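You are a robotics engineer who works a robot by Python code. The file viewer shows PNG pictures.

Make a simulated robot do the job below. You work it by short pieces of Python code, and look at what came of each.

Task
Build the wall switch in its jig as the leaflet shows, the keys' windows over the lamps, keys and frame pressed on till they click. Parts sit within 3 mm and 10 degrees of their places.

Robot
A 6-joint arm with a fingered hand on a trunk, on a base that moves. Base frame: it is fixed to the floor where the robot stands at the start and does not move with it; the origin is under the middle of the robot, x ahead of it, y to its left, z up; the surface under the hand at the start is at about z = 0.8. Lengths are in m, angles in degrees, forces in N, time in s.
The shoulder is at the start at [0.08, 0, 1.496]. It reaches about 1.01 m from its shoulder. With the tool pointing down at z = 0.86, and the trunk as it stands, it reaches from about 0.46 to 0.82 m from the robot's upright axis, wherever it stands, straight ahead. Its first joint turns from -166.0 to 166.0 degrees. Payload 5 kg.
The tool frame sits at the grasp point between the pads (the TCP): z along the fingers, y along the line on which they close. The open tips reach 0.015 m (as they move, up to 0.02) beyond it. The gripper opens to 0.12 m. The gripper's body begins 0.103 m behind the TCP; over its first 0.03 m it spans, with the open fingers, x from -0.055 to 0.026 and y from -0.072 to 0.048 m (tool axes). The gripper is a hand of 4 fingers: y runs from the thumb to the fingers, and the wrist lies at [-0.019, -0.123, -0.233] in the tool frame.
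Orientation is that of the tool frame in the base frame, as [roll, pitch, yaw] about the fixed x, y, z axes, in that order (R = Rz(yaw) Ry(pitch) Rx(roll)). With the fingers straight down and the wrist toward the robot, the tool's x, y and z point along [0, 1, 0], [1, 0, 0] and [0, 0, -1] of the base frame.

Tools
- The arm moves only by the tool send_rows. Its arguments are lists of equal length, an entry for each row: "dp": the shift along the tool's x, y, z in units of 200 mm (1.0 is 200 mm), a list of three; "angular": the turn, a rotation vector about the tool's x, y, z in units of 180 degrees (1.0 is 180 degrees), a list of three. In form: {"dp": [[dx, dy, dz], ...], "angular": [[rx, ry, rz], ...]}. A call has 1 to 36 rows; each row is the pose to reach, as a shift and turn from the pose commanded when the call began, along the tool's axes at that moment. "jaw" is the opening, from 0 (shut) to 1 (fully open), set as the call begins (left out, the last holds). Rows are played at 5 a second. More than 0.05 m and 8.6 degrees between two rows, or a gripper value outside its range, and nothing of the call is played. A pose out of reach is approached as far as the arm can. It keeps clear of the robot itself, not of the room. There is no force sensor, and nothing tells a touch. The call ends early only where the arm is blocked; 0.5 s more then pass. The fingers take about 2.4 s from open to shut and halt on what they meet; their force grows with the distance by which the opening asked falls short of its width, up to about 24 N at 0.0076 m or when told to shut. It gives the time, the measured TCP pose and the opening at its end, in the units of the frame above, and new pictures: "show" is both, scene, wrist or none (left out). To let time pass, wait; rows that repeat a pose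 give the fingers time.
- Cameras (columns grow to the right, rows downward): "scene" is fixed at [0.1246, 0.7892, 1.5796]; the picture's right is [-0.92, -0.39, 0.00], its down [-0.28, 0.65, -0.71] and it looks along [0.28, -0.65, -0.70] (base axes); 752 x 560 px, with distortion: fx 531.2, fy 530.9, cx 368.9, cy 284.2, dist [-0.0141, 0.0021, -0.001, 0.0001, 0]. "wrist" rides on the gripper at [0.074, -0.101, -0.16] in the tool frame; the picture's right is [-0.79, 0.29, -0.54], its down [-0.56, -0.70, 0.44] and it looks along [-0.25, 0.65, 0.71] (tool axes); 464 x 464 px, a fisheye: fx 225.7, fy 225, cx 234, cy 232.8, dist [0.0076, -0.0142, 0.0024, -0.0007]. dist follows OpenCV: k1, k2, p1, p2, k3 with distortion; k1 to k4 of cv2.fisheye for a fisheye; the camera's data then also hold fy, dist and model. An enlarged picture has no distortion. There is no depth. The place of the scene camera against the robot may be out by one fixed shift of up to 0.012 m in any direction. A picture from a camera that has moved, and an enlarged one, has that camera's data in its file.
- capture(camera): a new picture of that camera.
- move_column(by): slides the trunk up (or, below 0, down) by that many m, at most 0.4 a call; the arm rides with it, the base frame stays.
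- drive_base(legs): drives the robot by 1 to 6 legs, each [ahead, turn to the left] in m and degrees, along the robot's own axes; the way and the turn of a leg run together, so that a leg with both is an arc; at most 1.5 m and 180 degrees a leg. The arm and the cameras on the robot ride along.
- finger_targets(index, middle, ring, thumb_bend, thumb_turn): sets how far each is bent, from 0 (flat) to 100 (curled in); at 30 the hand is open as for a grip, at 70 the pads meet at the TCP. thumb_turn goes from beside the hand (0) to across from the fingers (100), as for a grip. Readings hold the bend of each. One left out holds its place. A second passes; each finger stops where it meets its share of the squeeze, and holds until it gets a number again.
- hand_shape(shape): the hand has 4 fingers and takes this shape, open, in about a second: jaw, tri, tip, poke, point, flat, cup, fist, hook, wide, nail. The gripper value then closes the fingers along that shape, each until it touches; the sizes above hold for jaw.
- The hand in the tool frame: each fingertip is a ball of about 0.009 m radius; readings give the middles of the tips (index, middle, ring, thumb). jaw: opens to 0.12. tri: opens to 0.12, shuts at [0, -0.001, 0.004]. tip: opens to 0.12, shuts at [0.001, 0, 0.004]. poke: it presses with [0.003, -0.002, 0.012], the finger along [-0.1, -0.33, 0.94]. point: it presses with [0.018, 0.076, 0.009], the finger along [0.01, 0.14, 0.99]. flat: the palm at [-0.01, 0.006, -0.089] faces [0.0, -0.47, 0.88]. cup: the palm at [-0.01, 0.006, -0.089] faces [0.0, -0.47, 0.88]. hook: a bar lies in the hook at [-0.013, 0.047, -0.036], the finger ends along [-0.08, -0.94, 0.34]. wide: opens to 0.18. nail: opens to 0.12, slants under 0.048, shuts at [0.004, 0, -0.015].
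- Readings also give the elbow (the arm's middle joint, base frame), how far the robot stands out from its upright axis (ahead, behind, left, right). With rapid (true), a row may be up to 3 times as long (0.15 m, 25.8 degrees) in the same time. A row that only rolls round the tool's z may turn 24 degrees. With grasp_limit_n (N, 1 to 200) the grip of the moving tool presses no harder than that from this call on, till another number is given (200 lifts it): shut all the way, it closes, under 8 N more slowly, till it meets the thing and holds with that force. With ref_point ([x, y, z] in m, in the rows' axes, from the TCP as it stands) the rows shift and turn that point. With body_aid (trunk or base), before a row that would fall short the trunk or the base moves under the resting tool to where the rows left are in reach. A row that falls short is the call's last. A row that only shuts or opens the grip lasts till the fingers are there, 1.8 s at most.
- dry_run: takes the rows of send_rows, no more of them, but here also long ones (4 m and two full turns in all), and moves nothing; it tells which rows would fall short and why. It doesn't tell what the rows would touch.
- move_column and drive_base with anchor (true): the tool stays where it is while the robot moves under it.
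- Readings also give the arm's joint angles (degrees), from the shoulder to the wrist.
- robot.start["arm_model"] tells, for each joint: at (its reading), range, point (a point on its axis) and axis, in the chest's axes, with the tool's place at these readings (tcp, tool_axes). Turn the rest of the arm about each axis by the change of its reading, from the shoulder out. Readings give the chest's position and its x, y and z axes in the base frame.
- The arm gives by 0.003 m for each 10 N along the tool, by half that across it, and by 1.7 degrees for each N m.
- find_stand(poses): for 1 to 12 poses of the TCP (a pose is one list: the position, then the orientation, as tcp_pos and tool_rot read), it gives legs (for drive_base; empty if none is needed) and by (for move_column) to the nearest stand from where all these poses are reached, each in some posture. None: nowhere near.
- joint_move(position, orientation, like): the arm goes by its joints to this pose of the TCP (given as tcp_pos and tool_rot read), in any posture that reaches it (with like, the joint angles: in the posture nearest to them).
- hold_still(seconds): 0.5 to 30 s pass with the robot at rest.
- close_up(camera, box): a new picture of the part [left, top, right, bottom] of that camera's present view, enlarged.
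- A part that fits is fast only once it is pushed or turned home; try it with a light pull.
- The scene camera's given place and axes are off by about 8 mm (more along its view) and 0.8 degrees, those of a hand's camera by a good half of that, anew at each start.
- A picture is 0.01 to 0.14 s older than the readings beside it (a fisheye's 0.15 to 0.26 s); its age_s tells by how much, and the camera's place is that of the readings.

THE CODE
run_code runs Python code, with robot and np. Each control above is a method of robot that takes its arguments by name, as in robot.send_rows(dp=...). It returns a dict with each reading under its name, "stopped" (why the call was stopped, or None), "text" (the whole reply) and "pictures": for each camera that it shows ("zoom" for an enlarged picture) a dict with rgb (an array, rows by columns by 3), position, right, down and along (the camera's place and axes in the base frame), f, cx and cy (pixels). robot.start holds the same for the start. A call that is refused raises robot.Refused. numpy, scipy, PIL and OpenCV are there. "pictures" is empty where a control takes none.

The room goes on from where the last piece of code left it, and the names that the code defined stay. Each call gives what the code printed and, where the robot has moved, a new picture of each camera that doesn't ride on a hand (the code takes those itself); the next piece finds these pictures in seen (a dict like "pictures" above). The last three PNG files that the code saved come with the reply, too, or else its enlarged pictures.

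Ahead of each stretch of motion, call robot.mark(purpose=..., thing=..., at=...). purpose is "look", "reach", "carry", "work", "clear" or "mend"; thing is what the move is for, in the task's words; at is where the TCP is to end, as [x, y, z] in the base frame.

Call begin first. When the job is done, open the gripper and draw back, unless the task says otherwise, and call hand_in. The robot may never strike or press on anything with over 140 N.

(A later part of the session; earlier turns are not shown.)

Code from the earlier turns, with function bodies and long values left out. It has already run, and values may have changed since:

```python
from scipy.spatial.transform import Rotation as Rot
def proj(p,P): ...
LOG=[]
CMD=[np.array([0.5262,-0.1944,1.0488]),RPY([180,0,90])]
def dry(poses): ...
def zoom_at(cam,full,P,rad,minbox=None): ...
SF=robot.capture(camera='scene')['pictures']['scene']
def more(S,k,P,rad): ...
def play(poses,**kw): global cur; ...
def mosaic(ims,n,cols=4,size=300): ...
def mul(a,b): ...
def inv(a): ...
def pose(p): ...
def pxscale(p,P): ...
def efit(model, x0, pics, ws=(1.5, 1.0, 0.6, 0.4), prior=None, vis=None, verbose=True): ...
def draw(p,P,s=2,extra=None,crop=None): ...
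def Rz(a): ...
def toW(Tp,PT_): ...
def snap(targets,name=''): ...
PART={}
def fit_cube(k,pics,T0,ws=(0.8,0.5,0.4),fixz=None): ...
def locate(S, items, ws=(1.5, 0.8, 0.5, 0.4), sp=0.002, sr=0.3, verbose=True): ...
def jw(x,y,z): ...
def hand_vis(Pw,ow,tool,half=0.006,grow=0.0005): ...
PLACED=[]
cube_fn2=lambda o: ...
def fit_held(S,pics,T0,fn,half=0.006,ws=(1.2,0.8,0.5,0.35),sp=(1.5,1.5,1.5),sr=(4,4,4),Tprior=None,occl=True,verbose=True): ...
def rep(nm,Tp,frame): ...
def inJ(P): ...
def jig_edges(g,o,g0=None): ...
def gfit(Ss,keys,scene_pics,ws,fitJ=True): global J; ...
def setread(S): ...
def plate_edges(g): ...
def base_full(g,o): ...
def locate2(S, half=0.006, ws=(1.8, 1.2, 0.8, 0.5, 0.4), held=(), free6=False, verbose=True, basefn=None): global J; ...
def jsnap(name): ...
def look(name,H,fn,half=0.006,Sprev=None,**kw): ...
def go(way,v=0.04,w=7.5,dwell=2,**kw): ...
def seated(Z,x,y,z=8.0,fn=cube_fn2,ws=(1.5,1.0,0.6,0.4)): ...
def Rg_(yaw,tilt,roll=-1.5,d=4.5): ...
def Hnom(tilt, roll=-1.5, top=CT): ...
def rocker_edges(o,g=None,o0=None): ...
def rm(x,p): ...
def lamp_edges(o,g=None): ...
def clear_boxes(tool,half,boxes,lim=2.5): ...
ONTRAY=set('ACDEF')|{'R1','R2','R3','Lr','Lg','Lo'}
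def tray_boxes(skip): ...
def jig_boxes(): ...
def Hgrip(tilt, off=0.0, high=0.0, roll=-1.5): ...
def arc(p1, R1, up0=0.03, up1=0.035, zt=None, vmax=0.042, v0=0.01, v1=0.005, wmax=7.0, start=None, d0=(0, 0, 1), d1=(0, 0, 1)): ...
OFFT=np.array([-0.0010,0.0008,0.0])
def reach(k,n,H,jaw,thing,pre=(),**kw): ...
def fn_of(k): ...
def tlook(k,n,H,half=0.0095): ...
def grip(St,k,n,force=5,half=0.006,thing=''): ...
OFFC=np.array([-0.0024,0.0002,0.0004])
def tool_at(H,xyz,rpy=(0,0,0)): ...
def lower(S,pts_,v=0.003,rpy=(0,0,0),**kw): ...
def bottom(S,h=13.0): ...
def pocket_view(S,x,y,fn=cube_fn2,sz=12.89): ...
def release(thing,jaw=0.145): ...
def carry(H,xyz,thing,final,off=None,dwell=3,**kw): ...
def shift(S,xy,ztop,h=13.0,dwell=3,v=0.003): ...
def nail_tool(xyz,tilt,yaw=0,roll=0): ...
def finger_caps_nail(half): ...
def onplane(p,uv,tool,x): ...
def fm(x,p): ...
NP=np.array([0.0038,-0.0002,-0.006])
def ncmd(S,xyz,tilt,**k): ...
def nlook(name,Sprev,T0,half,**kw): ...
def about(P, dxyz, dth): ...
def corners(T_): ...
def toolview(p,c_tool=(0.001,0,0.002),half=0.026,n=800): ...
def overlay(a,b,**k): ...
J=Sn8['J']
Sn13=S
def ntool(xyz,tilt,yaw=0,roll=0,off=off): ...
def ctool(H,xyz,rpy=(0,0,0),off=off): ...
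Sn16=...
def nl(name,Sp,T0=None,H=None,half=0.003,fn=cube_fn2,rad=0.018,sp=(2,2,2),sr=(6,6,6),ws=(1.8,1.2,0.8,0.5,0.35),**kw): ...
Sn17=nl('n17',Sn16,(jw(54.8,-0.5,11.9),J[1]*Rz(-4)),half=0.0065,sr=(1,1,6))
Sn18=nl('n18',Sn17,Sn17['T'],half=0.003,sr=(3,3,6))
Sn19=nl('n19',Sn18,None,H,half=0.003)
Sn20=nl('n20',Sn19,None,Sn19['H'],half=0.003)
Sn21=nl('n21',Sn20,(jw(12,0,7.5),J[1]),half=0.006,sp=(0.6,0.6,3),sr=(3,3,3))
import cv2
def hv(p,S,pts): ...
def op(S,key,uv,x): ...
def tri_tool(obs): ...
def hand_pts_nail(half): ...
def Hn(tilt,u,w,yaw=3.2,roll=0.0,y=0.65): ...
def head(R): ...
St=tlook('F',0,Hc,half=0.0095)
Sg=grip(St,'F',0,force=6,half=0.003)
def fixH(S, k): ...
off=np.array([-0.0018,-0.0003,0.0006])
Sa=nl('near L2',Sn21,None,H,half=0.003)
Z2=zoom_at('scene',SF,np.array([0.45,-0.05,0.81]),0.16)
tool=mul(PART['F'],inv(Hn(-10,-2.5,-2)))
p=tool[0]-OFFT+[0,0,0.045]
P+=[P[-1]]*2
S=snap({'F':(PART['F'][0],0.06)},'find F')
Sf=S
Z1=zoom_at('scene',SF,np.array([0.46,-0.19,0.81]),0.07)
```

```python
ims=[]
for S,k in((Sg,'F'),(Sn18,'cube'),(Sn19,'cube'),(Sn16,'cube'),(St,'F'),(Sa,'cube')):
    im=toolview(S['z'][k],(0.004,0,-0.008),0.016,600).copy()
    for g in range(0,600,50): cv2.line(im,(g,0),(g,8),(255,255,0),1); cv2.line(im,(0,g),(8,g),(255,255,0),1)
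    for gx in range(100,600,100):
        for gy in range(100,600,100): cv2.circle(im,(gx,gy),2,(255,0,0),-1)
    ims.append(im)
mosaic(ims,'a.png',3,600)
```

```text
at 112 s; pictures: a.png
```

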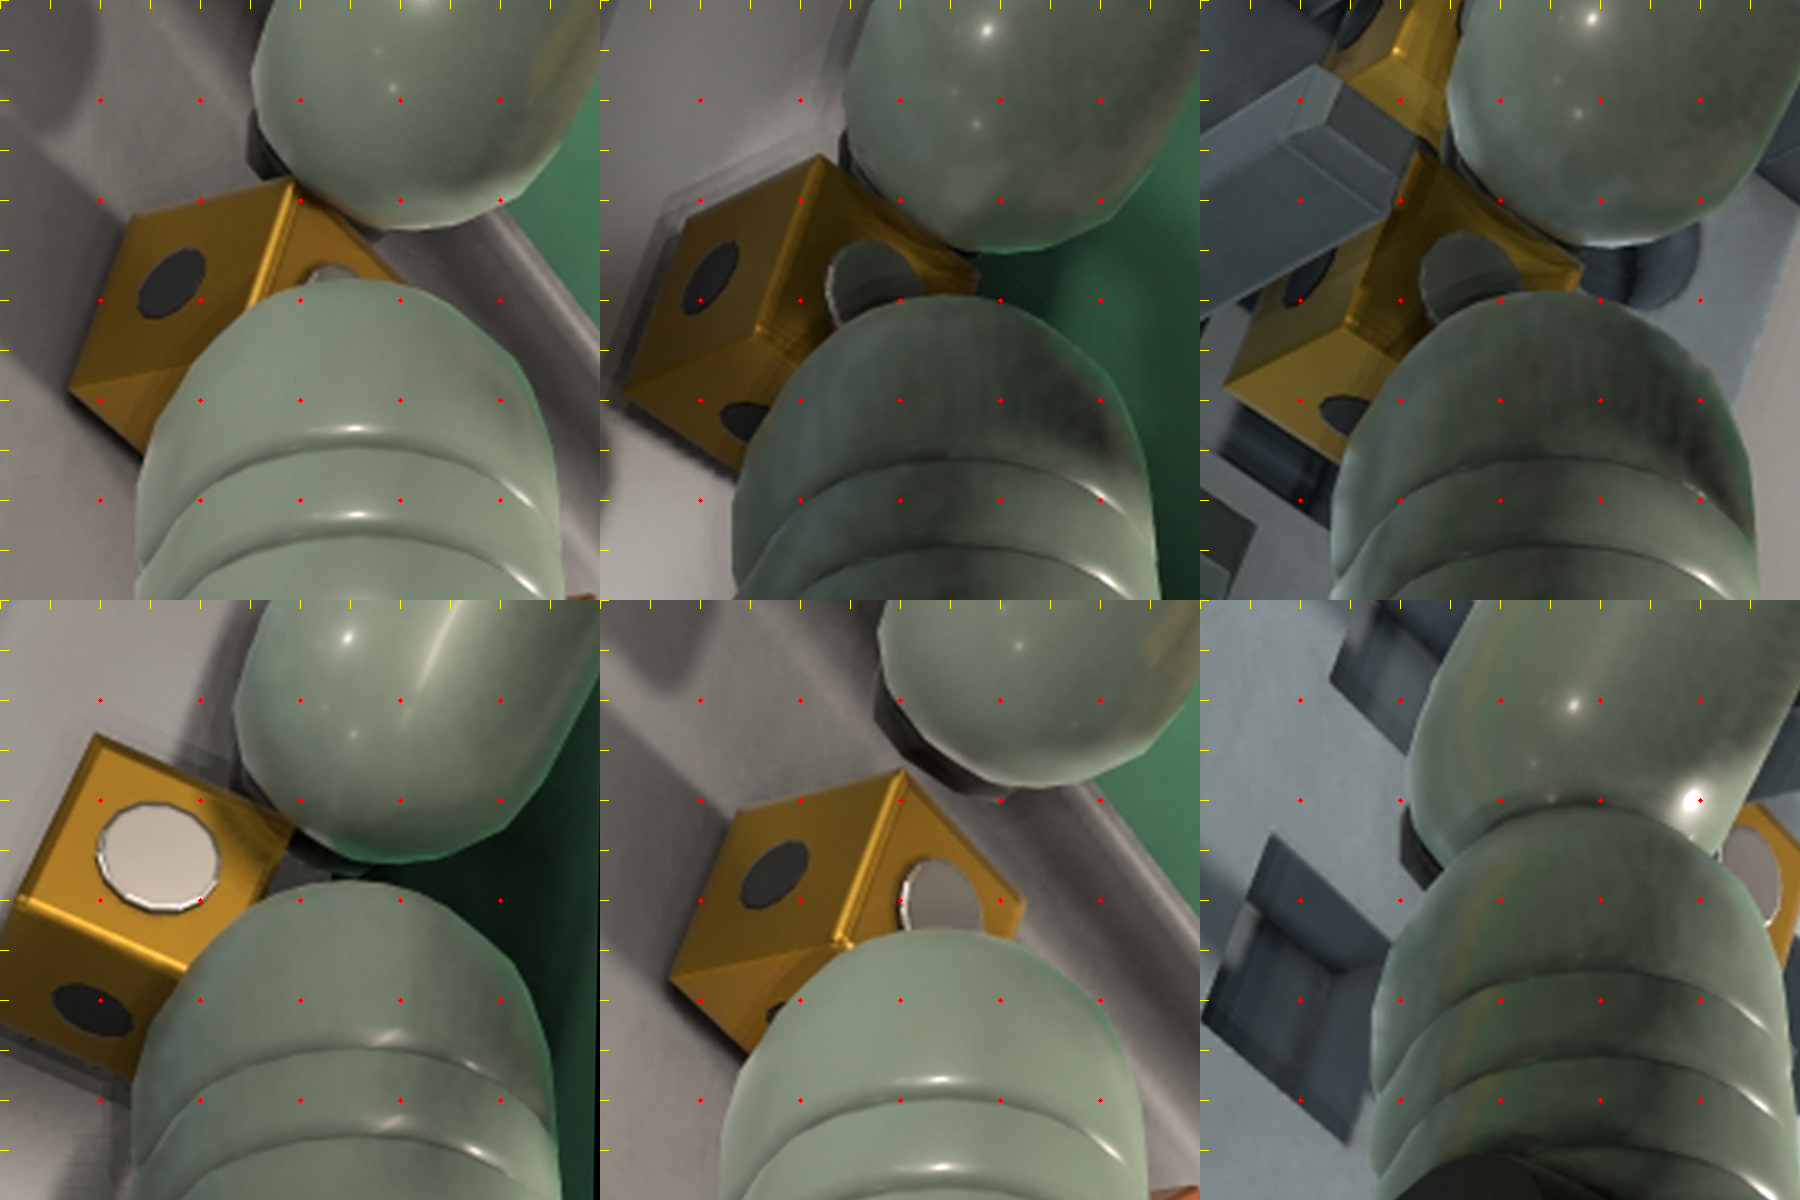

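```python
S=Sf; S['est']=S['est0']=(S['read'][0]+[-0.0003,0.0,0],S['read'][1])
for q in ('R1','R3'): 
    try: more(S,q,PART[q][0],0.025)
    except Exception as e: print(q,e)
more(S,'Fz',PART['F'][0],0.02); Zs=zoom_at('scene',SF,PART['F'][0],0.03)
def vis(q): return lambda Pl,o:hand_vis(PART[q][0]+PART[q][1].apply(Pl),PART[q][0]+PART[q][1].apply(o),S['est'],0.0065,0.002)
T1=fit_cube('F',[Zs],PART['F'],fixz=True) if False else None
def refit(k,pics,T0,fn,ws=(2.0,1.2,0.8,0.5,0.35)):
    C={id(p):fn(T0[1].inv().apply(pose(p)[0]-T0[0])) for p in pics}
    mk=lambda x:(T0[0]+[x[0],x[1],0],T0[1]*Rot.from_euler('z',x[2]))
    m=lambda x,p:toW(mk(x),C[id(p)])
    x=efit(m,np.zeros(3),pics,ws=ws); refit.ims=[draw(p,m(x,p)[0],3,crop=60) for p in pics]; print('moved mm',(x[:2]*1000).round(2),'deg',round(float(np.degrees(x[2])),1)); return mk(x)
T1=refit('F',[Zs],PART['F'],cube_fn2); a=refit.ims
T2=refit('F',[S['z']['Fz']],PART['F'],cube_fn2); mosaic(a+refit.ims,'a.png',2,450)
```

```text
fit n [148] med mm 0.046 inl 0.9
moved mm [-1.2   2.05] deg 2.9
  fit n [58] med mm 0.096 inl 0.67
moved mm [-1.01 -0.43] deg 4.8
at 112 s; pictures: a.png
```

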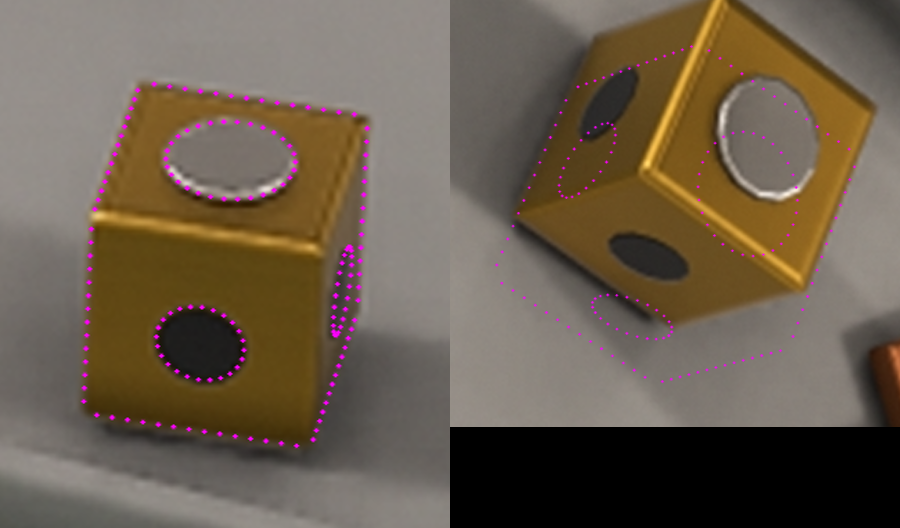

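```python
PART['F']=T1; ONTRAY.add('F')
Hc=Hn(-12,-2.4,-1.2,yaw=2.0)
print(clear_boxes(tool_at(Hc,(-12,0,11)),0.006,jig_boxes(),3))
tool=mul(PART['F'],inv(Hc)); OFFT=np.array([-0.001,-0.0002,0.0005]); p=tool[0]-OFFT
print(clear_boxes(tool,0.0105,tray_boxes('F'),4))
P=[(p+[0,0,z],tool[1]) for z in(0.03,0.016,0.006,0.0,0,0)]
robot.mark(purpose='reach',thing='fourth brass terminal',at=p.round(4).tolist())
r=play(P)
def tlook2(k,n,H,half=0.0095,parts=None):
    on=ONTRAY if parts is None else parts
    others=sorted([q for q in on if q!=k],key=lambda q:np.linalg.norm(PART[q][0]-PART[k][0]))[:6]
    S=snap({q:(PART[q][0],0.022) for q in [k]+others},'at '+k); setread(S); S['est']=S['est0']=((S['read'][0]+[-0.0003,0.0003,0]+S['cmd'][0]+OFFT)/2,S['read'][1])
    print('read-cmd',((S['read'][0]-S['cmd'][0])*1000).round(2))
    S['scene']['part']=zoom_at('scene',SF,PART[k][0],0.04)
    def vis(q): return lambda Pl,o:hand_vis(PART[q][0]+PART[q][1].apply(Pl),PART[q][0]+PART[q][1].apply(o),S['est'],half-0.003,0.001)
    its=[]
    for q in S['z']:
        o=PART[q][1].inv().apply(pose(S['z'][q])[0]-PART[q][0]); v=vis(q)(fn_of(q)(o)[0],o)
        if v.mean()>(0.9 if q!=k else 0.2): its.append((S['z'][q],PART[q],fn_of(q),vis(q)))
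    locate(S,its,ws=(2.5,1.5,0.8,0.5,0.4),sp=0.001,sr=0.12)
    # the part itself, on its own height
    p=S['z'][k]; T0=PART[k]; o=T0[1].inv().apply(pose(p)[0]-T0[0]); L=fn_of(k)(o); ok=vis(k)(L[0],o); L=(L[0][ok],L[1][ok])
    mk=lambda x:(T0[0]+[x[0],x[1],0],T0[1]*Rot.from_euler('z',x[2])); m=lambda x,p:toW(mk(x),L)
    x=efit(m,np.zeros(3),[p],ws=(1.5,0.8,0.5,0.35),prior=lambda x:np.r_[x[:2]/0.002,x[2]/0.1]); print('part moved',(x[:2]*1000).round(2),round(float(np.degrees(x[2])),1)); S['P']=mk(x)
    Tp=(S['P'][0],S['P'][1]*Rz(n)); tool=mul(Tp,inv(H)); d=tool[0]-S['est'][0]; print('to go mm',(d*1000).round(2),'deg',np.degrees((tool[1]*S['est'][1].inv()).as_rotvec()).round(2),'nails in part',(Tp[1].inv().apply(S['est'][0]+S['est'][1].apply(NP)-Tp[0])*1000).round(2))
    mosaic([draw(p,m(x,p)[0],2,crop=130),S['scene']['part']['rgb']],'a.png',2,480); S['d']=d; return S
St=tlook2('F',0,Hc)
```

```text
{'post2': (2.4, 'thb')}
{'rimy+': (3.6, 'inail')}
t 113.2 tcp [ 0.4594 -0.1848  0.8117] rot [179.9, 11.9, -168.8] err mm [-1.6  0.4  1.4] deg [ 0.08  0.12 -0.1 ] gap 0.0123 tips [[0.0049, 0.0161, -0.0138], [0.0029, -0.0177, -0.0154]] stopped None
read-cmd [-1.16  0.57  1.99]
  fit n [70, 119, 47, 114, 141, 43] med mm 0.074 inl 0.84
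  est [ 0.4589 -0.185   0.8117] vs cmd [-2.08  0.12  1.4 ] [ 0.13  0.05 -0.09] vs est0 [-0.85 -0.22  0.15]
  fit n [62] med mm 0.035 inl 1.0
part moved [ 0.04 -0.05] -0.4
to go mm [ 1.13 -0.38 -0.9 ] deg [-0.13 -0.05 -0.35] nails in part [-3.45  1.16 -0.3 ]
at 113 s; pictures: scene, a.png
```

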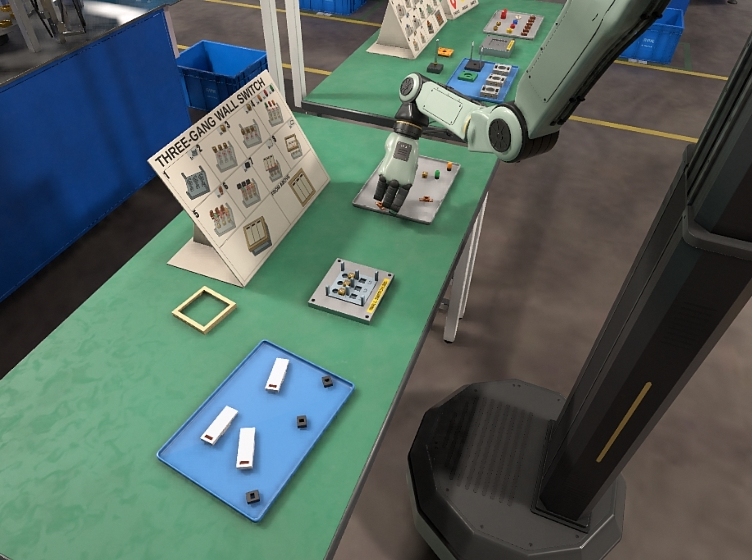

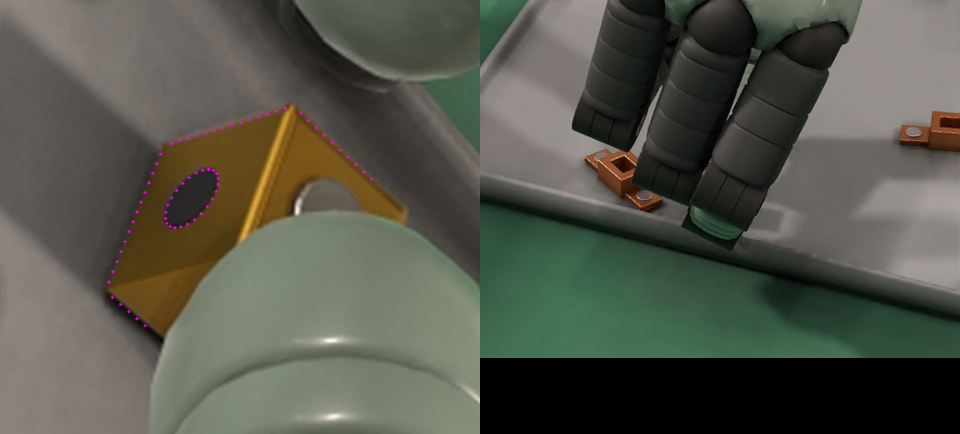

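```python
def grip2(St,k,n,force=6,half=0.003,d=None,rows_=3):
    d=St['d'] if d is None else d
    r=play([(CMD[0]+d,CMD[1])]*rows_,jaw=0.0,grasp_limit_n=force); print(r['bend'])
    others=sorted([q for q in ONTRAY if q!=k],key=lambda q:np.linalg.norm(PART[q][0]-PART[k][0]))[:6]
    S=snap({q:(PART[q][0],0.022) for q in [k]+others},'grip '+k); setread(S); S['est']=S['est0']=(St['est'][0]+(d+S['read'][0]-St['read'][0])/2,St['est'][1])
    its=[]
    for q in S['z']:
        if q==k: continue
        o=pose(S['z'][q])[0]; Pw=toW(PART[q],fn_of(q)(PART[q][1].inv().apply(o-PART[q][0])))[0]
        if hand_vis(Pw,o,S['est'],half,0.002).all(): its.append((S['z'][q],PART[q],fn_of(q),None))
    if len(its)>=2: locate(S,its,ws=(1.5,0.8,0.5,0.4),sp=0.0007,sr=0.1)
    T0=(St['P'][0],St['P'][1]*Rz(n))
    Tp=fit_held(S,[S['z'][k]],T0,fn_of(k),half,occl=False,ws=(1.5,1.0,0.6,0.35),sp=(1.5,1.5,0.15),sr=(2,2,4)); rep('moved',Tp,T0); rep('in tool',Tp,S['est'])
    print('nails in part',(Tp[1].inv().apply(S['est'][0]+S['est'][1].apply(NP)-Tp[0])*1000).round(2))
    mosaic(fit_held.ims+[toolview(S['z'][k],(0.004,0,-0.008),0.016,600)],'a.png',2,520)
    S['H']=mul(inv(S['est']),Tp); ONTRAY.discard(k); return S
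Sg=grip2(St,'F',0)
```

```text
t 114.3 tcp [ 0.4612 -0.186   0.8111] rot [179.9, 11.8, -168.8] err mm [-0.9 -0.5  1.7] deg [ 0.06  0.22 -0.1 ] gap 0.0055 tips [[0.0061, 0.012, -0.0137], [0.0024, -0.0136, -0.0157]] stopped None
[74.0, 95.0, 97.0, 48.0, 100.0]
  fit n [115, 48, 111, 135, 40] med mm 0.079 inl 0.83
  est [ 0.4604 -0.1859  0.8103] vs cmd [-1.73 -0.4   0.9 ] [ 0.04  0.08 -0.14] vs est0 [-0.07 -0.28 -0.22]
  fit n [57] med mm 0.026 inl 0.95
moved [ 0.74 -0.41  0.03] [ 1.  -0.6  8.4]
in tool [ 0.66 -0.79 -7.1 ] [-177.8  -11.3  173.8]
nails in part [-2.78  0.86 -1.71]
at 114 s; pictures: scene, a.png
```

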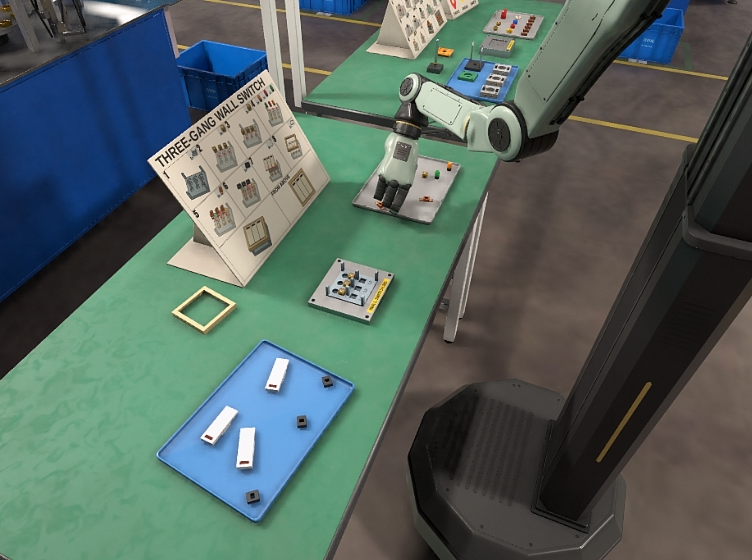

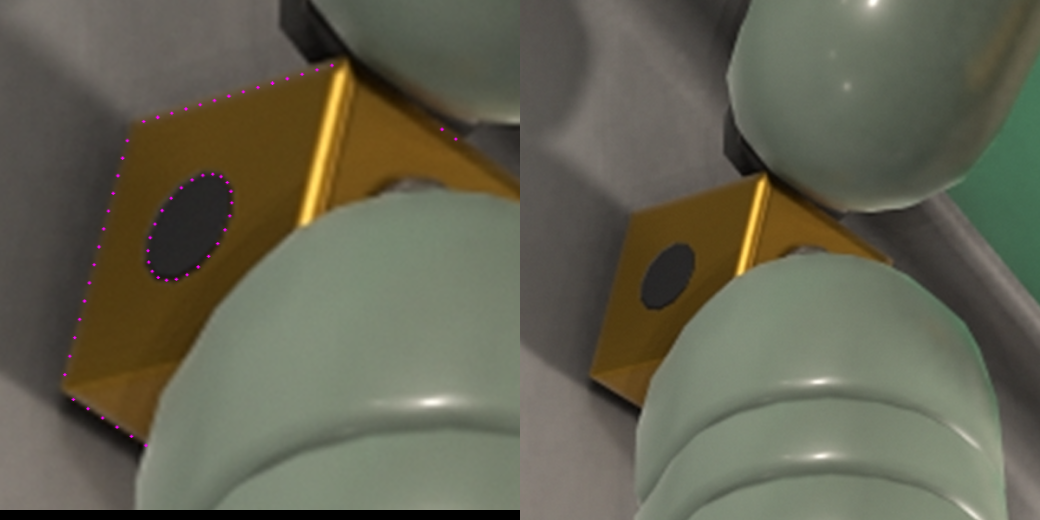

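```python
H=Sg['H']
print(clear_boxes(tool_at(H,(-12,0,11.0)),0.006,jig_boxes(),3), clear_boxes(tool_at(H,(-12,0,11.0),(0,0,2)),0.006,jig_boxes(),3), clear_boxes(tool_at(H,(-12,0,11.0),(0,-3,2)),0.006,jig_boxes(),3),clear_boxes(tool_at(H,(-12.4,0,17.0)),0.006,jig_boxes(),3))
def liftcheck(thing,at,zs=(0.003,0.008,0.016),ming=0.002):
    robot.mark(purpose='carry',thing=thing,at=np.round(at,4).tolist())
    p0,R0=CMD[0].copy(),CMD[1]; r=play([(p0+[0,0,z],R0) for z in zs]); return r['finger_gap']>ming
ok=liftcheck('fourth brass terminal',tool_at(H,(-12,0,11))[0]-off)
Z=zoom_at('scene',SF,PART['F'][0]+[0,0,0.008],0.03); S=snap({'F':(PART['F'][0]+[0,0,0.012],0.022)},'lifted'); mosaic([Z['rgb'],toolview(S['z']['F'],(0.004,0,-0.008),0.016,600)],'a.png',2,520); print(ok)
```

```text
{'post0': (-0.1, 'idisc'), 'post6': (3.0, 'tdisc')} {'post0': (0.8, 'idisc')} {'post0': (1.0, 'idisc')} {'post0': (0.3, 'idisc'), 'post6': (2.6, 'tdisc')}
t 115.4 tcp [ 0.461  -0.1847  0.8261] rot [-180.0, 11.8, -168.8] err mm [-1.1  0.8  0.7] deg [-0.04  0.2  -0.12] gap 0.0053 tips [[0.0061, 0.012, -0.0137], [0.0024, -0.0136, -0.0157]] stopped None
True
at 115 s; pictures: scene, a.png
```

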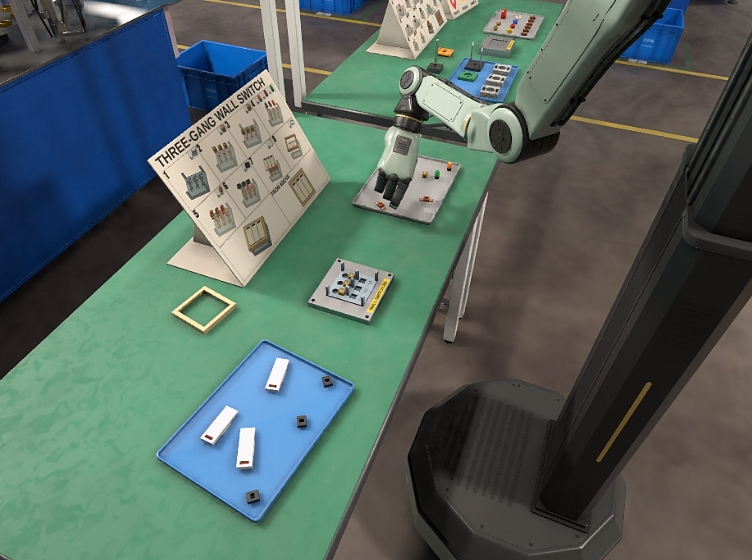

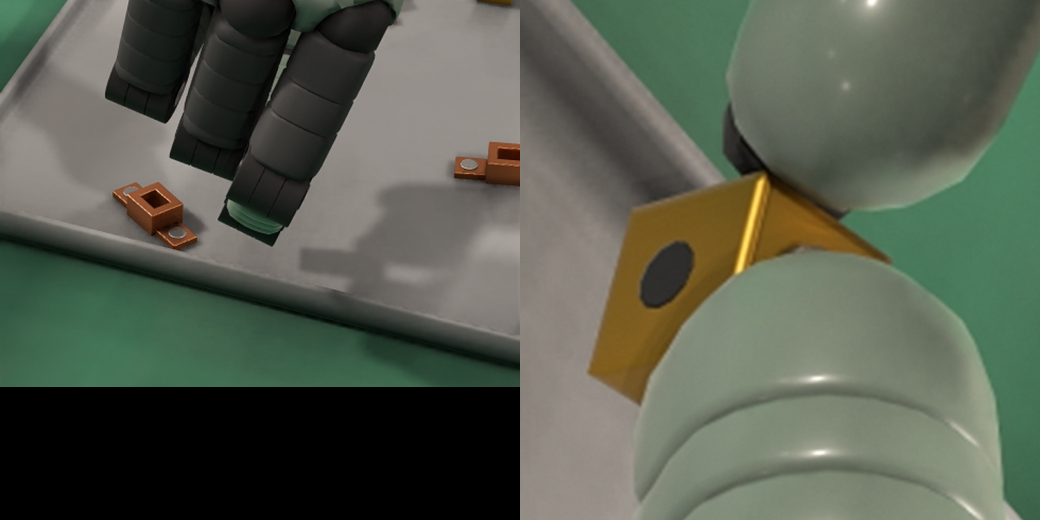

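```python
def carry2(H,xyz,thing,final,rpy=(0,0,0),off=None,dwell=3,**kw):
    tool=tool_at(H,xyz,rpy); off=OFFC if off is None else off; p=tool[0]-off
    kw={**dict(up0=0.012,up1=0.025,v0=0.008,v1=0.005),**kw}
    P=arc(p,tool[1],**kw); P+=[P[-1]]*dwell
    d=dry(P); assert d.startswith('every row'),d
    robot.mark(purpose='carry',thing=thing,at=(tool_at(H,final,rpy)[0]-off).round(4).tolist()); print(len(P),'rows')
    return play(P)
OFFC=np.array([-0.0018,0.0,0.0006])
r=carry2(H,(-13.3,0,17),'fourth brass terminal',(-12.6,0,11),rpy=(0,-3,1.5))
Sa=nl('near L2',Sa,None,H,half=0.003,sp=(0.7,0.7,0.5),sr=(2,2,2)); bottom(Sa)
```

```text
18 rows
t 119.1 tcp [0.4271 0.0991 0.8259] rot [-179.3, 14.4, 176.7] err mm [-0.4  0.1  0.7] deg [ 0.02  0.04 -0.03] gap 0.0059 tips [[0.0055, 0.012, -0.0132], [0.004, -0.0134, -0.0163]] stopped None
  fit n [37, 30, 167, 77, 74, 74] med mm 0.052 inl 0.94
  vs cmd [-2.52 -0.96  0.2 ] [-0.02 -0.    0.02] vs read [-1.38 -0.86 -0.66] [-0.01 -0.04 -0.01]
  base in jig [-0.23 -0.38  0.01] [ 0.  -0.   0.1]
nails at [-16.76  -0.15  14.74]
  fit n [49] med mm 0.037 inl 0.89
part [-14.57  -0.49  16.2 ] [ 0.2 -4.3 -4.8]
in tool [ 1.3  -0.38 -6.86] [-179.2  -10.1 -179.8]
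bottom [-13.59  -0.53   3.24]
at 119 s; pictures: scene, a.png
```

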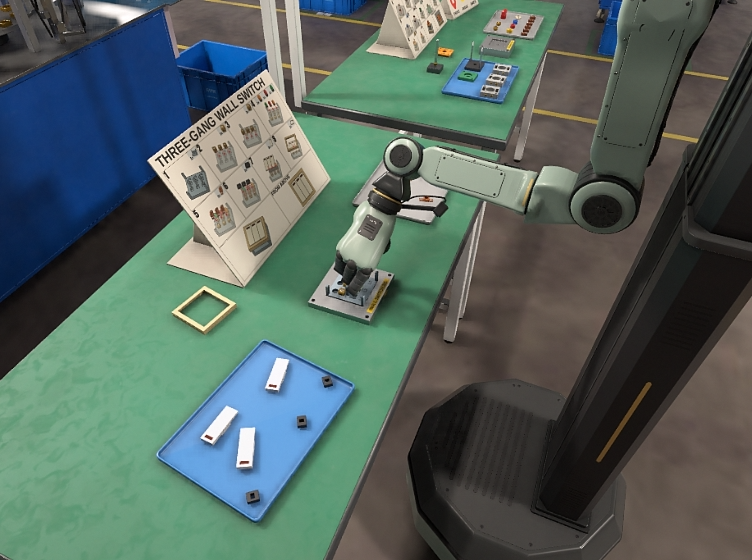

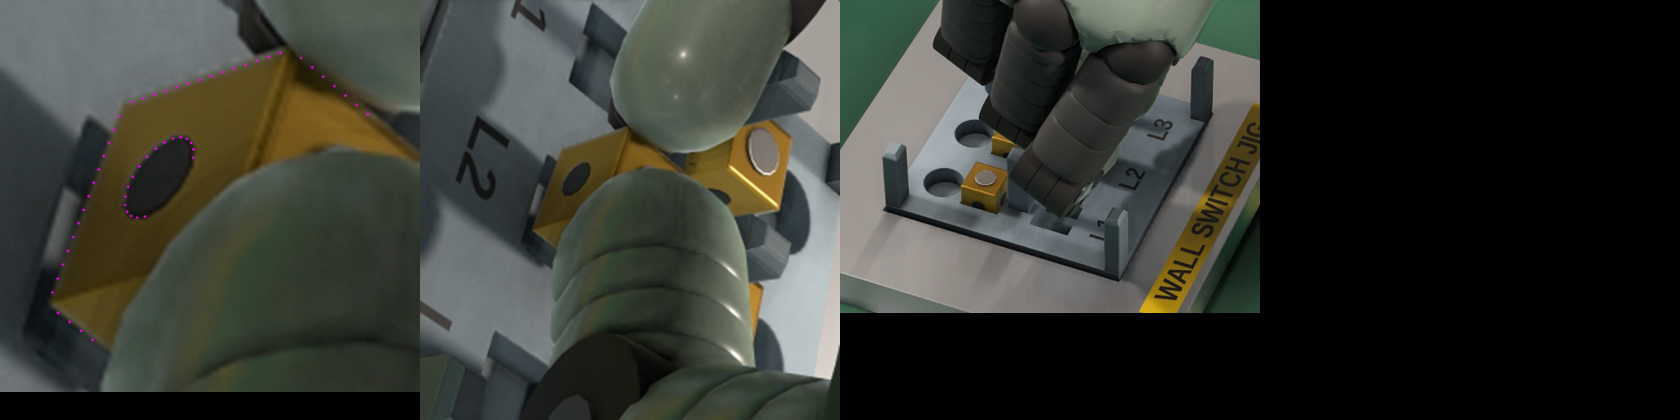

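```python
H=Sa['H']
for rpy in((0,0,0),(0,-2,0),(0,-2,-1)): print(rpy,clear_boxes(tool_at(H,(-12.4,0,10.8),rpy),0.006,jig_boxes(),3))
c=clear_boxes(tool_at(H,(-12.4,0,10.8),(0,-2,-0.5)),0.006,jig_boxes(),3)
if all(v[0]>0.5 for v in c.values()):
    r=lower(Sa,[(-12.5,0,15.5),(-12.4,0,10.8)],v=0.0025,rpy=(0,-2,-0.5),dwell=3)
    Sb=nl('near L2 in',Sa,None,H,half=0.003,sp=(0.7,0.7,0.5),sr=(2,2,3)); bottom(Sb)
```

```text
(0, 0, 0) {'post2': (2.9, 'thb'), 'post0': (2.6, 'idisc')}
(0, -2, 0) {'post0': (2.7, 'idisc')}
(0, -2, -1) {'post0': (2.2, 'idisc')}
t 120.4 tcp [0.43   0.0996 0.8195] rot [-179.2, 12.3, -179.2] err mm [ 0.6 -0.2 -0.2] deg [ 0.07 -0.19 -0.25] gap 0.0059 tips [[0.0055, 0.012, -0.0132], [0.004, -0.0134, -0.0163]] stopped None
  fit n [28, 19, 155, 72, 70, 65] med mm 0.06 inl 0.85
  vs cmd [-1.99 -0.34 -0.01] [ 0.3  -0.08 -0.25] vs read [-1.64 -0.65 -0.5 ] [ 0.14  0.05 -0.02]
  base in jig [-0.23 -0.36  0.09] [ 0.  -0.   0.1]
nails at [-14.13   0.76   9.12]
  fit n [35] med mm 0.021 inl 0.98
part [-12.1    0.71  10.63] [-2.3 -4.3 -1.2]
in tool [ 1.49 -0.24 -7.04] [ 178.1   -7.9 -179.4]
bottom [-11.13   0.16  -2.32]
at 120 s; pictures: scene, a.png
```

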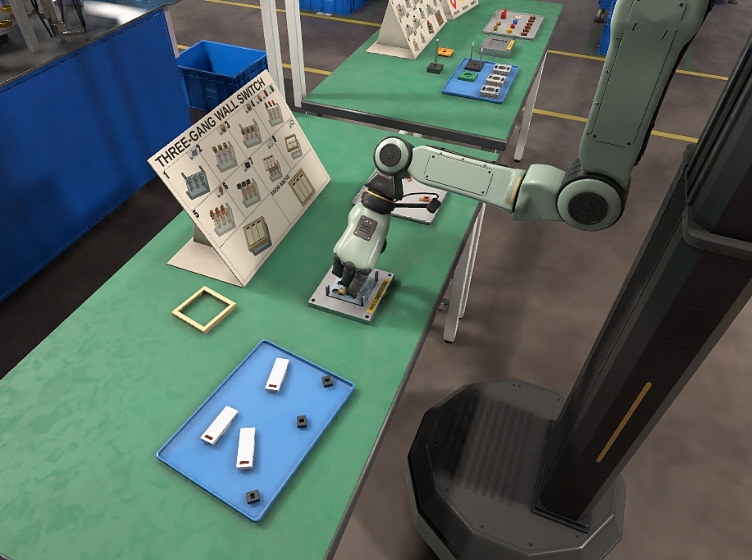

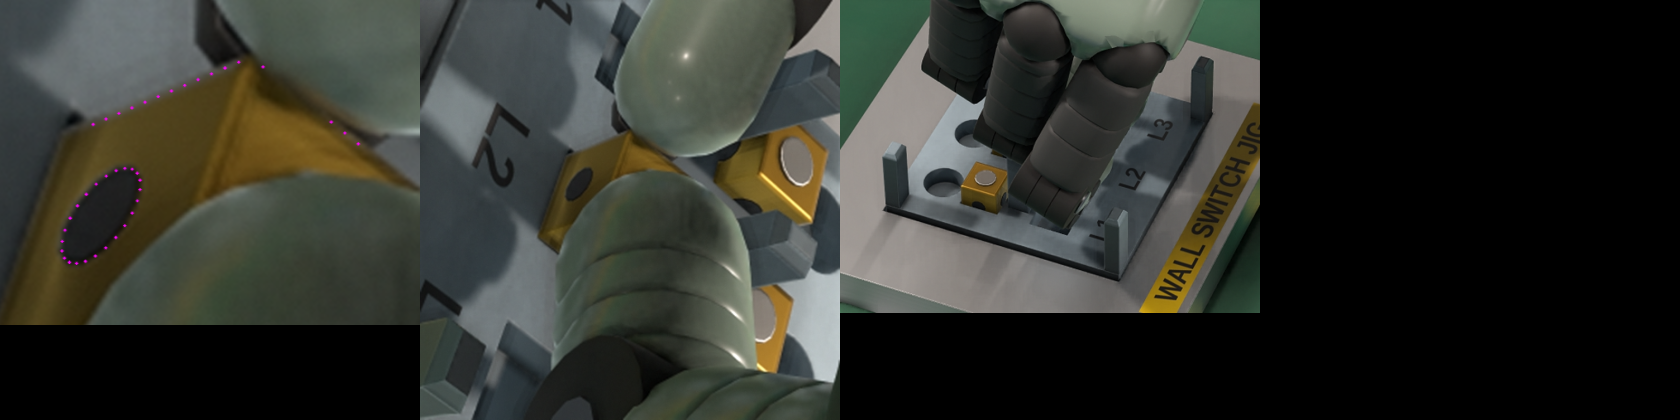

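```python
def rel2(thing,x,y,Sp,jaw=0.10,z=7.3,fn=cube_fn2):
    robot.mark(purpose='clear',thing=thing,at=(CMD[0]+[0,0,0.03]).round(4).tolist())
    r=play([(CMD[0],CMD[1])],jaw=jaw)
    return nl('rel',Sp,(jw(x,y,z),J[1]),half=0.006,fn=fn,sp=(0.4,0.4,3),sr=(3,3,3))
Sr=rel2('fourth brass terminal',-12,0,Sb)
```

```text
t 121.7 tcp [0.4303 0.0995 0.8194] rot [-179.2, 12.3, -179.2] err mm [ 0.9 -0.3 -0.3] deg [ 0.07 -0.19 -0.25] gap 0.0119 tips [[0.0038, 0.0163, -0.0139], [0.0029, -0.0157, -0.0168]] stopped None
  fit n [37, 22, 159, 73, 67, 61] med mm 0.055 inl 0.86
  vs cmd [-2.19 -0.31  0.39] [ 0.29 -0.13 -0.25] vs read [-2.13 -0.52 -0.04] [ 0.12 -0.   -0.02]
  base in jig [-0.23 -0.37  0.01] [ 0. -0.  0.]
nails at [-14.33   0.78   9.6 ]
  fit n [34] med mm 0.02 inl 1.0
part [-11.81  -0.49   7.4 ] [-1.4 -1.  -0.9]
in tool [ 1.8  -1.42 -3.3 ] [ 179.1  -11.2 -179.6]
at 122 s; pictures: scene, a.png
```

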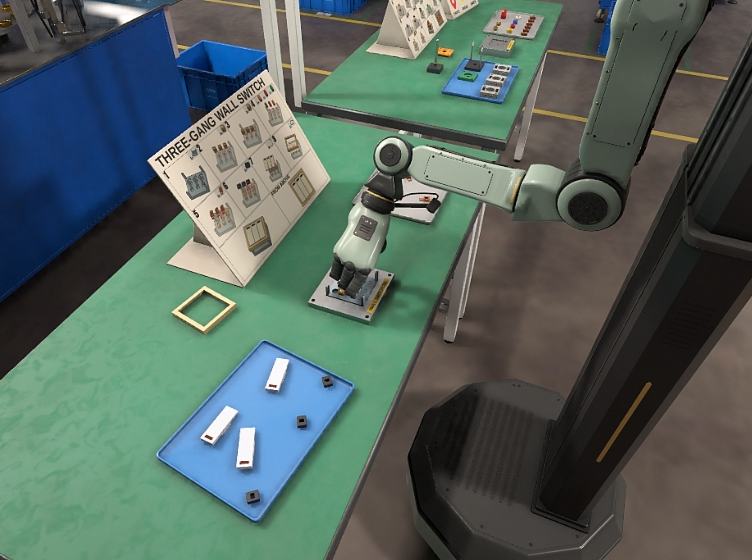

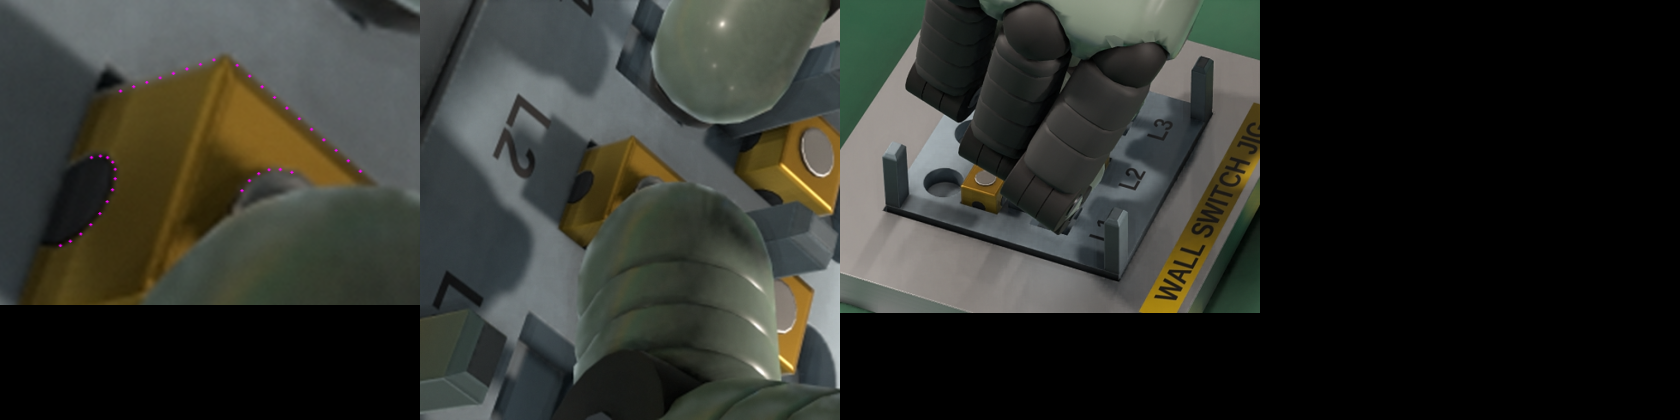

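```python
PLACED.append((np.array([-12,0,7.7])/1000,PLACED[0][1]))
for tilt,u in((-8,-2),(-10,-2),(-12,-1.5),(-12,-2),(-14,-1.5),(-14,-2)):
    H=Hn(tilt,u,-1.3,yaw=0.5)
    for y in(24,-24): print(tilt,u,y,clear_boxes(tool_at(H,(-12,y,11.2)),0.006,jig_boxes(),2.5),clear_boxes(tool_at(H,(-12,y,11.2)),0.0085,jig_boxes(),1))
```

```text
-8 -2 24 {'post1': (1.7, 'thb'), 'placed3': (2.4, 'tnail'), 'post2': (0.1, 'tdisc')} {'post2': (-0.8, 'tdisc')}
-8 -2 -24 {'placed3': (0.8, 'inail'), 'post1': (2.0, 'idisc')} {'placed3': (0.6, 'inail')}
-10 -2 24 {'post1': (2.1, 'thb'), 'placed3': (2.3, 'tnail'), 'post2': (0.1, 'tdisc')} {'post2': (-0.4, 'tdisc')}
-10 -2 -24 {'placed3': (0.7, 'inail'), 'post1': (2.1, 'idisc')} {'placed3': (0.5, 'inail')}
-12 -1.5 24 {'post1': (2.1, 'thb'), 'placed3': (1.9, 'tnail'), 'post2': (0.1, 'tdisc')} {'post2': (-0.1, 'tdisc')}
-12 -1.5 -24 {'placed3': (0.4, 'inail'), 'post1': (1.8, 'idisc')} {'placed3': (0.2, 'inail')}
-12 -2 24 {'placed3': (2.1, 'tnail'), 'post2': (0.2, 'tdisc')} {'post2': (0.1, 'tdisc')}
-12 -2 -24 {'placed3': (0.5, 'inail'), 'post1': (2.3, 'idisc')} {'placed3': (0.3, 'inail')}
-14 -1.5 24 {'placed3': (1.7, 'tnail'), 'post2': (0.4, 'tdisc')} {'post2': (0.3, 'tdisc')}
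-14 -1.5 -24 {'placed3': (0.2, 'inail'), 'post1': (2.0, 'idisc')} {'placed3': (0.0, 'inail')}
-14 -2 24 {'placed3': (1.9, 'tnail'), 'post2': (0.7, 'tdisc')} {'post2': (0.6, 'tdisc')}
-14 -2 -24 {'placed3': (0.4, 'inail'), 'post1': (2.5, 'idisc')} {'placed3': (0.2, 'inail')}
at 122 s; pictures: none, as the robot has not moved
```

```python
Hc=Hn(-14,-2,-1.3,yaw=0.5,roll=1.0)
print(clear_boxes(tool_at(Hc,(-12,24,11.4)),0.006,jig_boxes(),2.5))
OFFT=np.array([-0.0015,-0.0002,0.0008])
c=clear_boxes(mul(PART['D'],inv(Hc)),0.0105,tray_boxes('D'),4); print(c)
assert all(v[0]>2 for v in c.values())
r=reach('D',0,Hc,0.11,'fifth brass terminal',up0=0.025,up1=0.03,v0=0.008,d0=(-0.06,0,1))
St=tlook2('D',0,Hc)
```

```text
{'placed3': (2.4, 'tnail'), 'post2': (1.6, 'tdisc')}
{}
21 rows
t 126.1 tcp [ 0.4376 -0.3485  0.8104] rot [-179.0, 14.2, -172.2] err mm [-2.4 -0.7  0.3] deg [ 0.03 -0.2  -0.06] gap 0.0126 tips [[0.0038, 0.0163, -0.0139], [0.002, -0.017, -0.0166]] stopped None
read-cmd [-1.47  0.08  0.88]
  fit n [72, 50, 51, 107, 131] med mm 0.084 inl 0.84
  est [ 0.4399 -0.3491  0.8111] vs cmd [-0.07 -1.29  1.05] [ 0.02 -0.36 -0.07] vs est0 [ 1.57 -1.38  0.21]
  fit n [85] med mm 0.033 inl 0.97
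part moved [0.07 0.04] 0.6
to go mm [-1.38  1.16 -0.25] deg [-0.02  0.36  0.69] nails in part [-0.83 -0.63 -1.08]
at 126 s; pictures: scene, a.png
```

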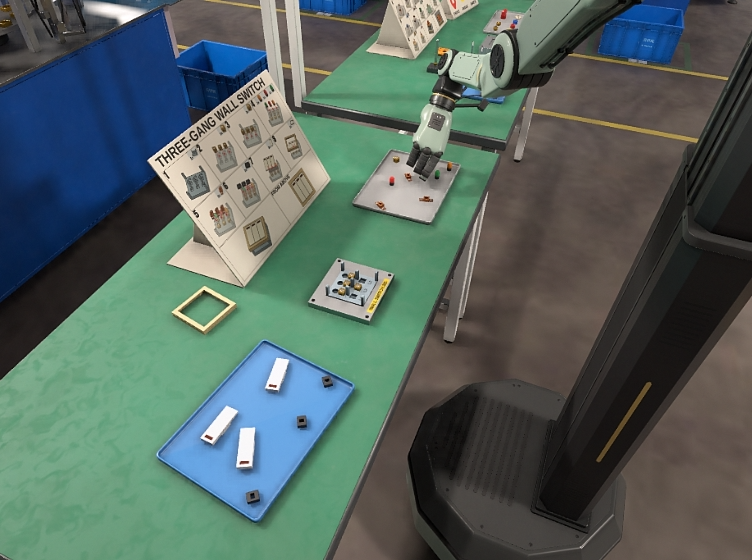

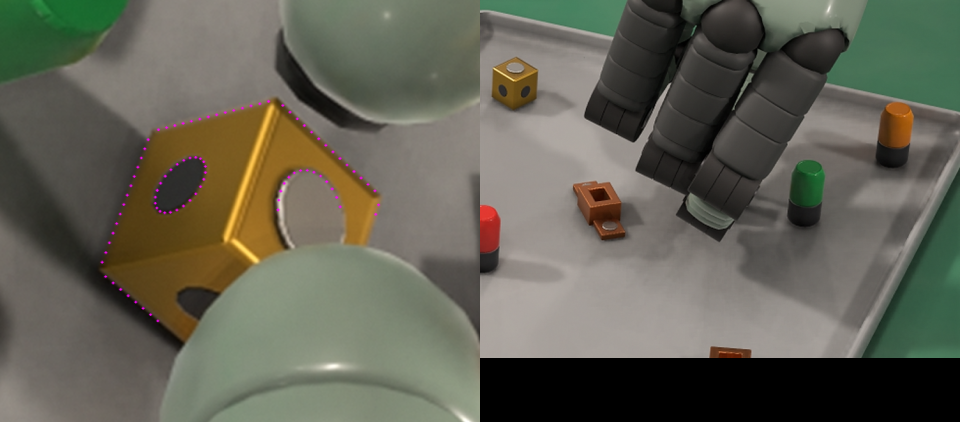

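```python
Sg=grip2(St,'D',0)
```

```text
t 127.2 tcp [ 0.4374 -0.3468  0.8101] rot [-178.8, 14.1, -172.1] err mm [-1.2 -0.2  0.3] deg [-0.18 -0.13 -0.01] gap 0.0052 tips [[0.0059, 0.0095, -0.016], [0.0038, -0.011, -0.0188]] stopped None
[75.0, 95.0, 97.0, 50.0, 100.0]
  fit n [49, 49, 97, 136] med mm 0.101 inl 0.83
  est [ 0.4381 -0.3477  0.8111] vs cmd [-0.51 -1.06  1.28] [-0.02 -0.3  -0.09] vs est0 [-0.66  0.26  0.09]
  fit n [59] med mm 0.034 inl 0.98
moved [-0.14  0.13 -0.  ] [ 2.4 -0.6 -1.1]
in tool [ 1.3  -1.07 -6.48] [-176.8  -13.7 -179.4]
nails in part [-2.32  0.78 -1.1 ]
at 127 s; pictures: scene, a.png
```

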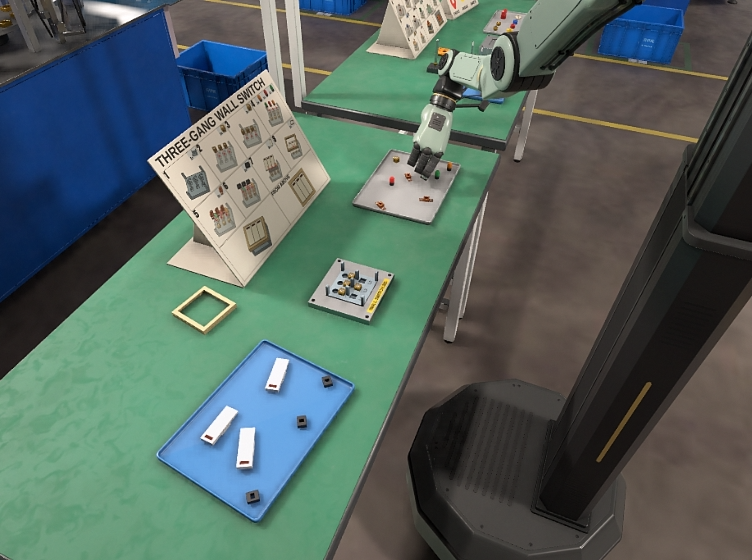

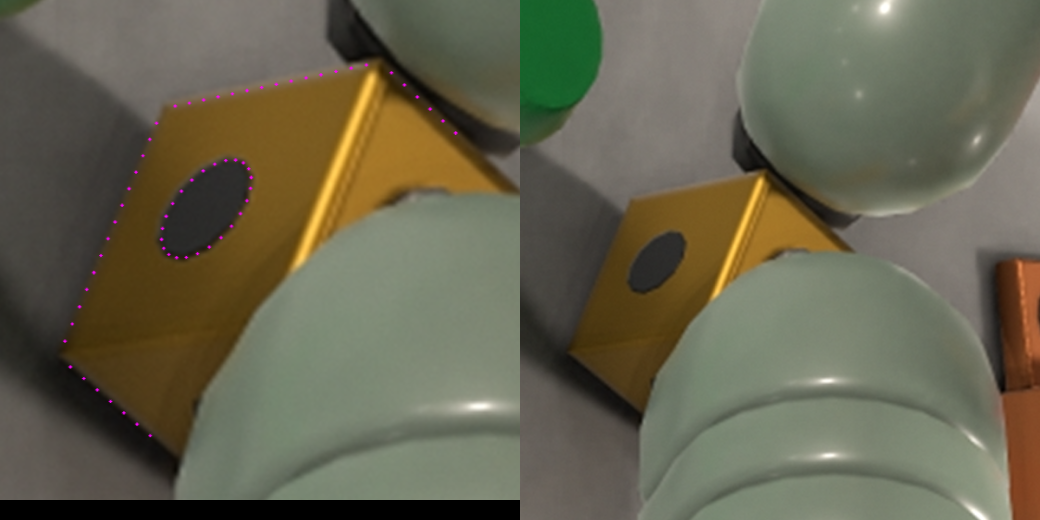

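```python
H=Sg['H']; H=(H[0],Rot.from_euler('xyz',[-178.5,-13.7,-179.4],degrees=True))
print(clear_boxes(tool_at(H,(-12,24,11.0)),0.006,jig_boxes(),3))
OFFC=np.array([-0.0021,-0.0005,0.0004])
if liftcheck('fifth brass terminal',tool_at(H,(-12,24,11))[0]-OFFC):
    r=carry2(H,(-12.5,24,16.5),'fifth brass terminal',(-12,24,11),up0=0.015)
    Sa=nl('near L1',Sr,None,H,half=0.003,sp=(0.7,0.7,0.5),sr=(2,2,3)); bottom(Sa)
```

```text
{'placed3': (2.6, 'tnail'), 'post2': (2.0, 'tdisc')}
t 128.3 tcp [ 0.4383 -0.3474  0.8276] rot [-178.8, 14.2, -172.1] err mm [-0.3 -0.8  1.8] deg [-0.16 -0.22 -0.01] gap 0.0001 tips [[0.0063, 0.0055, -0.0154], [0.0025, -0.0087, -0.0182]] stopped None
at 128 s; pictures: scene
```

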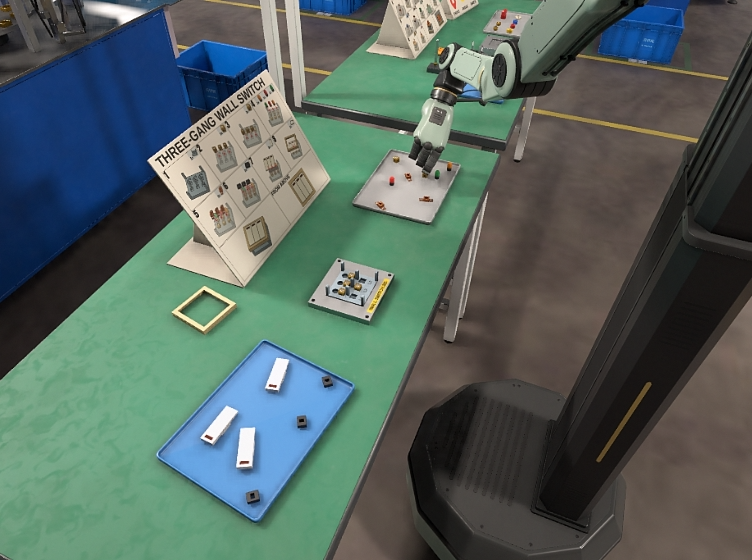

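```python
def crop_at(p,P,rad,size=600,gam=0.55):
    c=proj(p,P)[0]; s=pxscale(p,np.array([P]))[0]; h=rad*s; k=size/(2*h)
    M=np.array([[k,0,-(c[0]-h)*k],[0,k,-(c[1]-h)*k]]); im=cv2.warpAffine(p['rgb'],M,(size,size),flags=cv2.INTER_CUBIC)
    return (np.clip((im/255.)**gam,0,1)*255).astype(np.uint8),(lambda Q:(proj(p,Q)-(c-h))*k),(lambda uv:np.array(uv,float)/k+(c-h))
ims=[];CR={}
for nm,S in(('16',Sn16),('17',Sn17),('19',Sn19),('13',Sn13),('20',Sn20),('21',Sn21)):
    t=S['est']; P=t[0]+t[1].apply([0.003,-0.008,-0.008]); im,f,g=crop_at(S['scene']['cube'],P,0.011); CR[nm]=(f,g)
    ims.append(im)
mosaic(ims,'a.png',3,600)
```

```text
at 128 s; pictures: a.png
```

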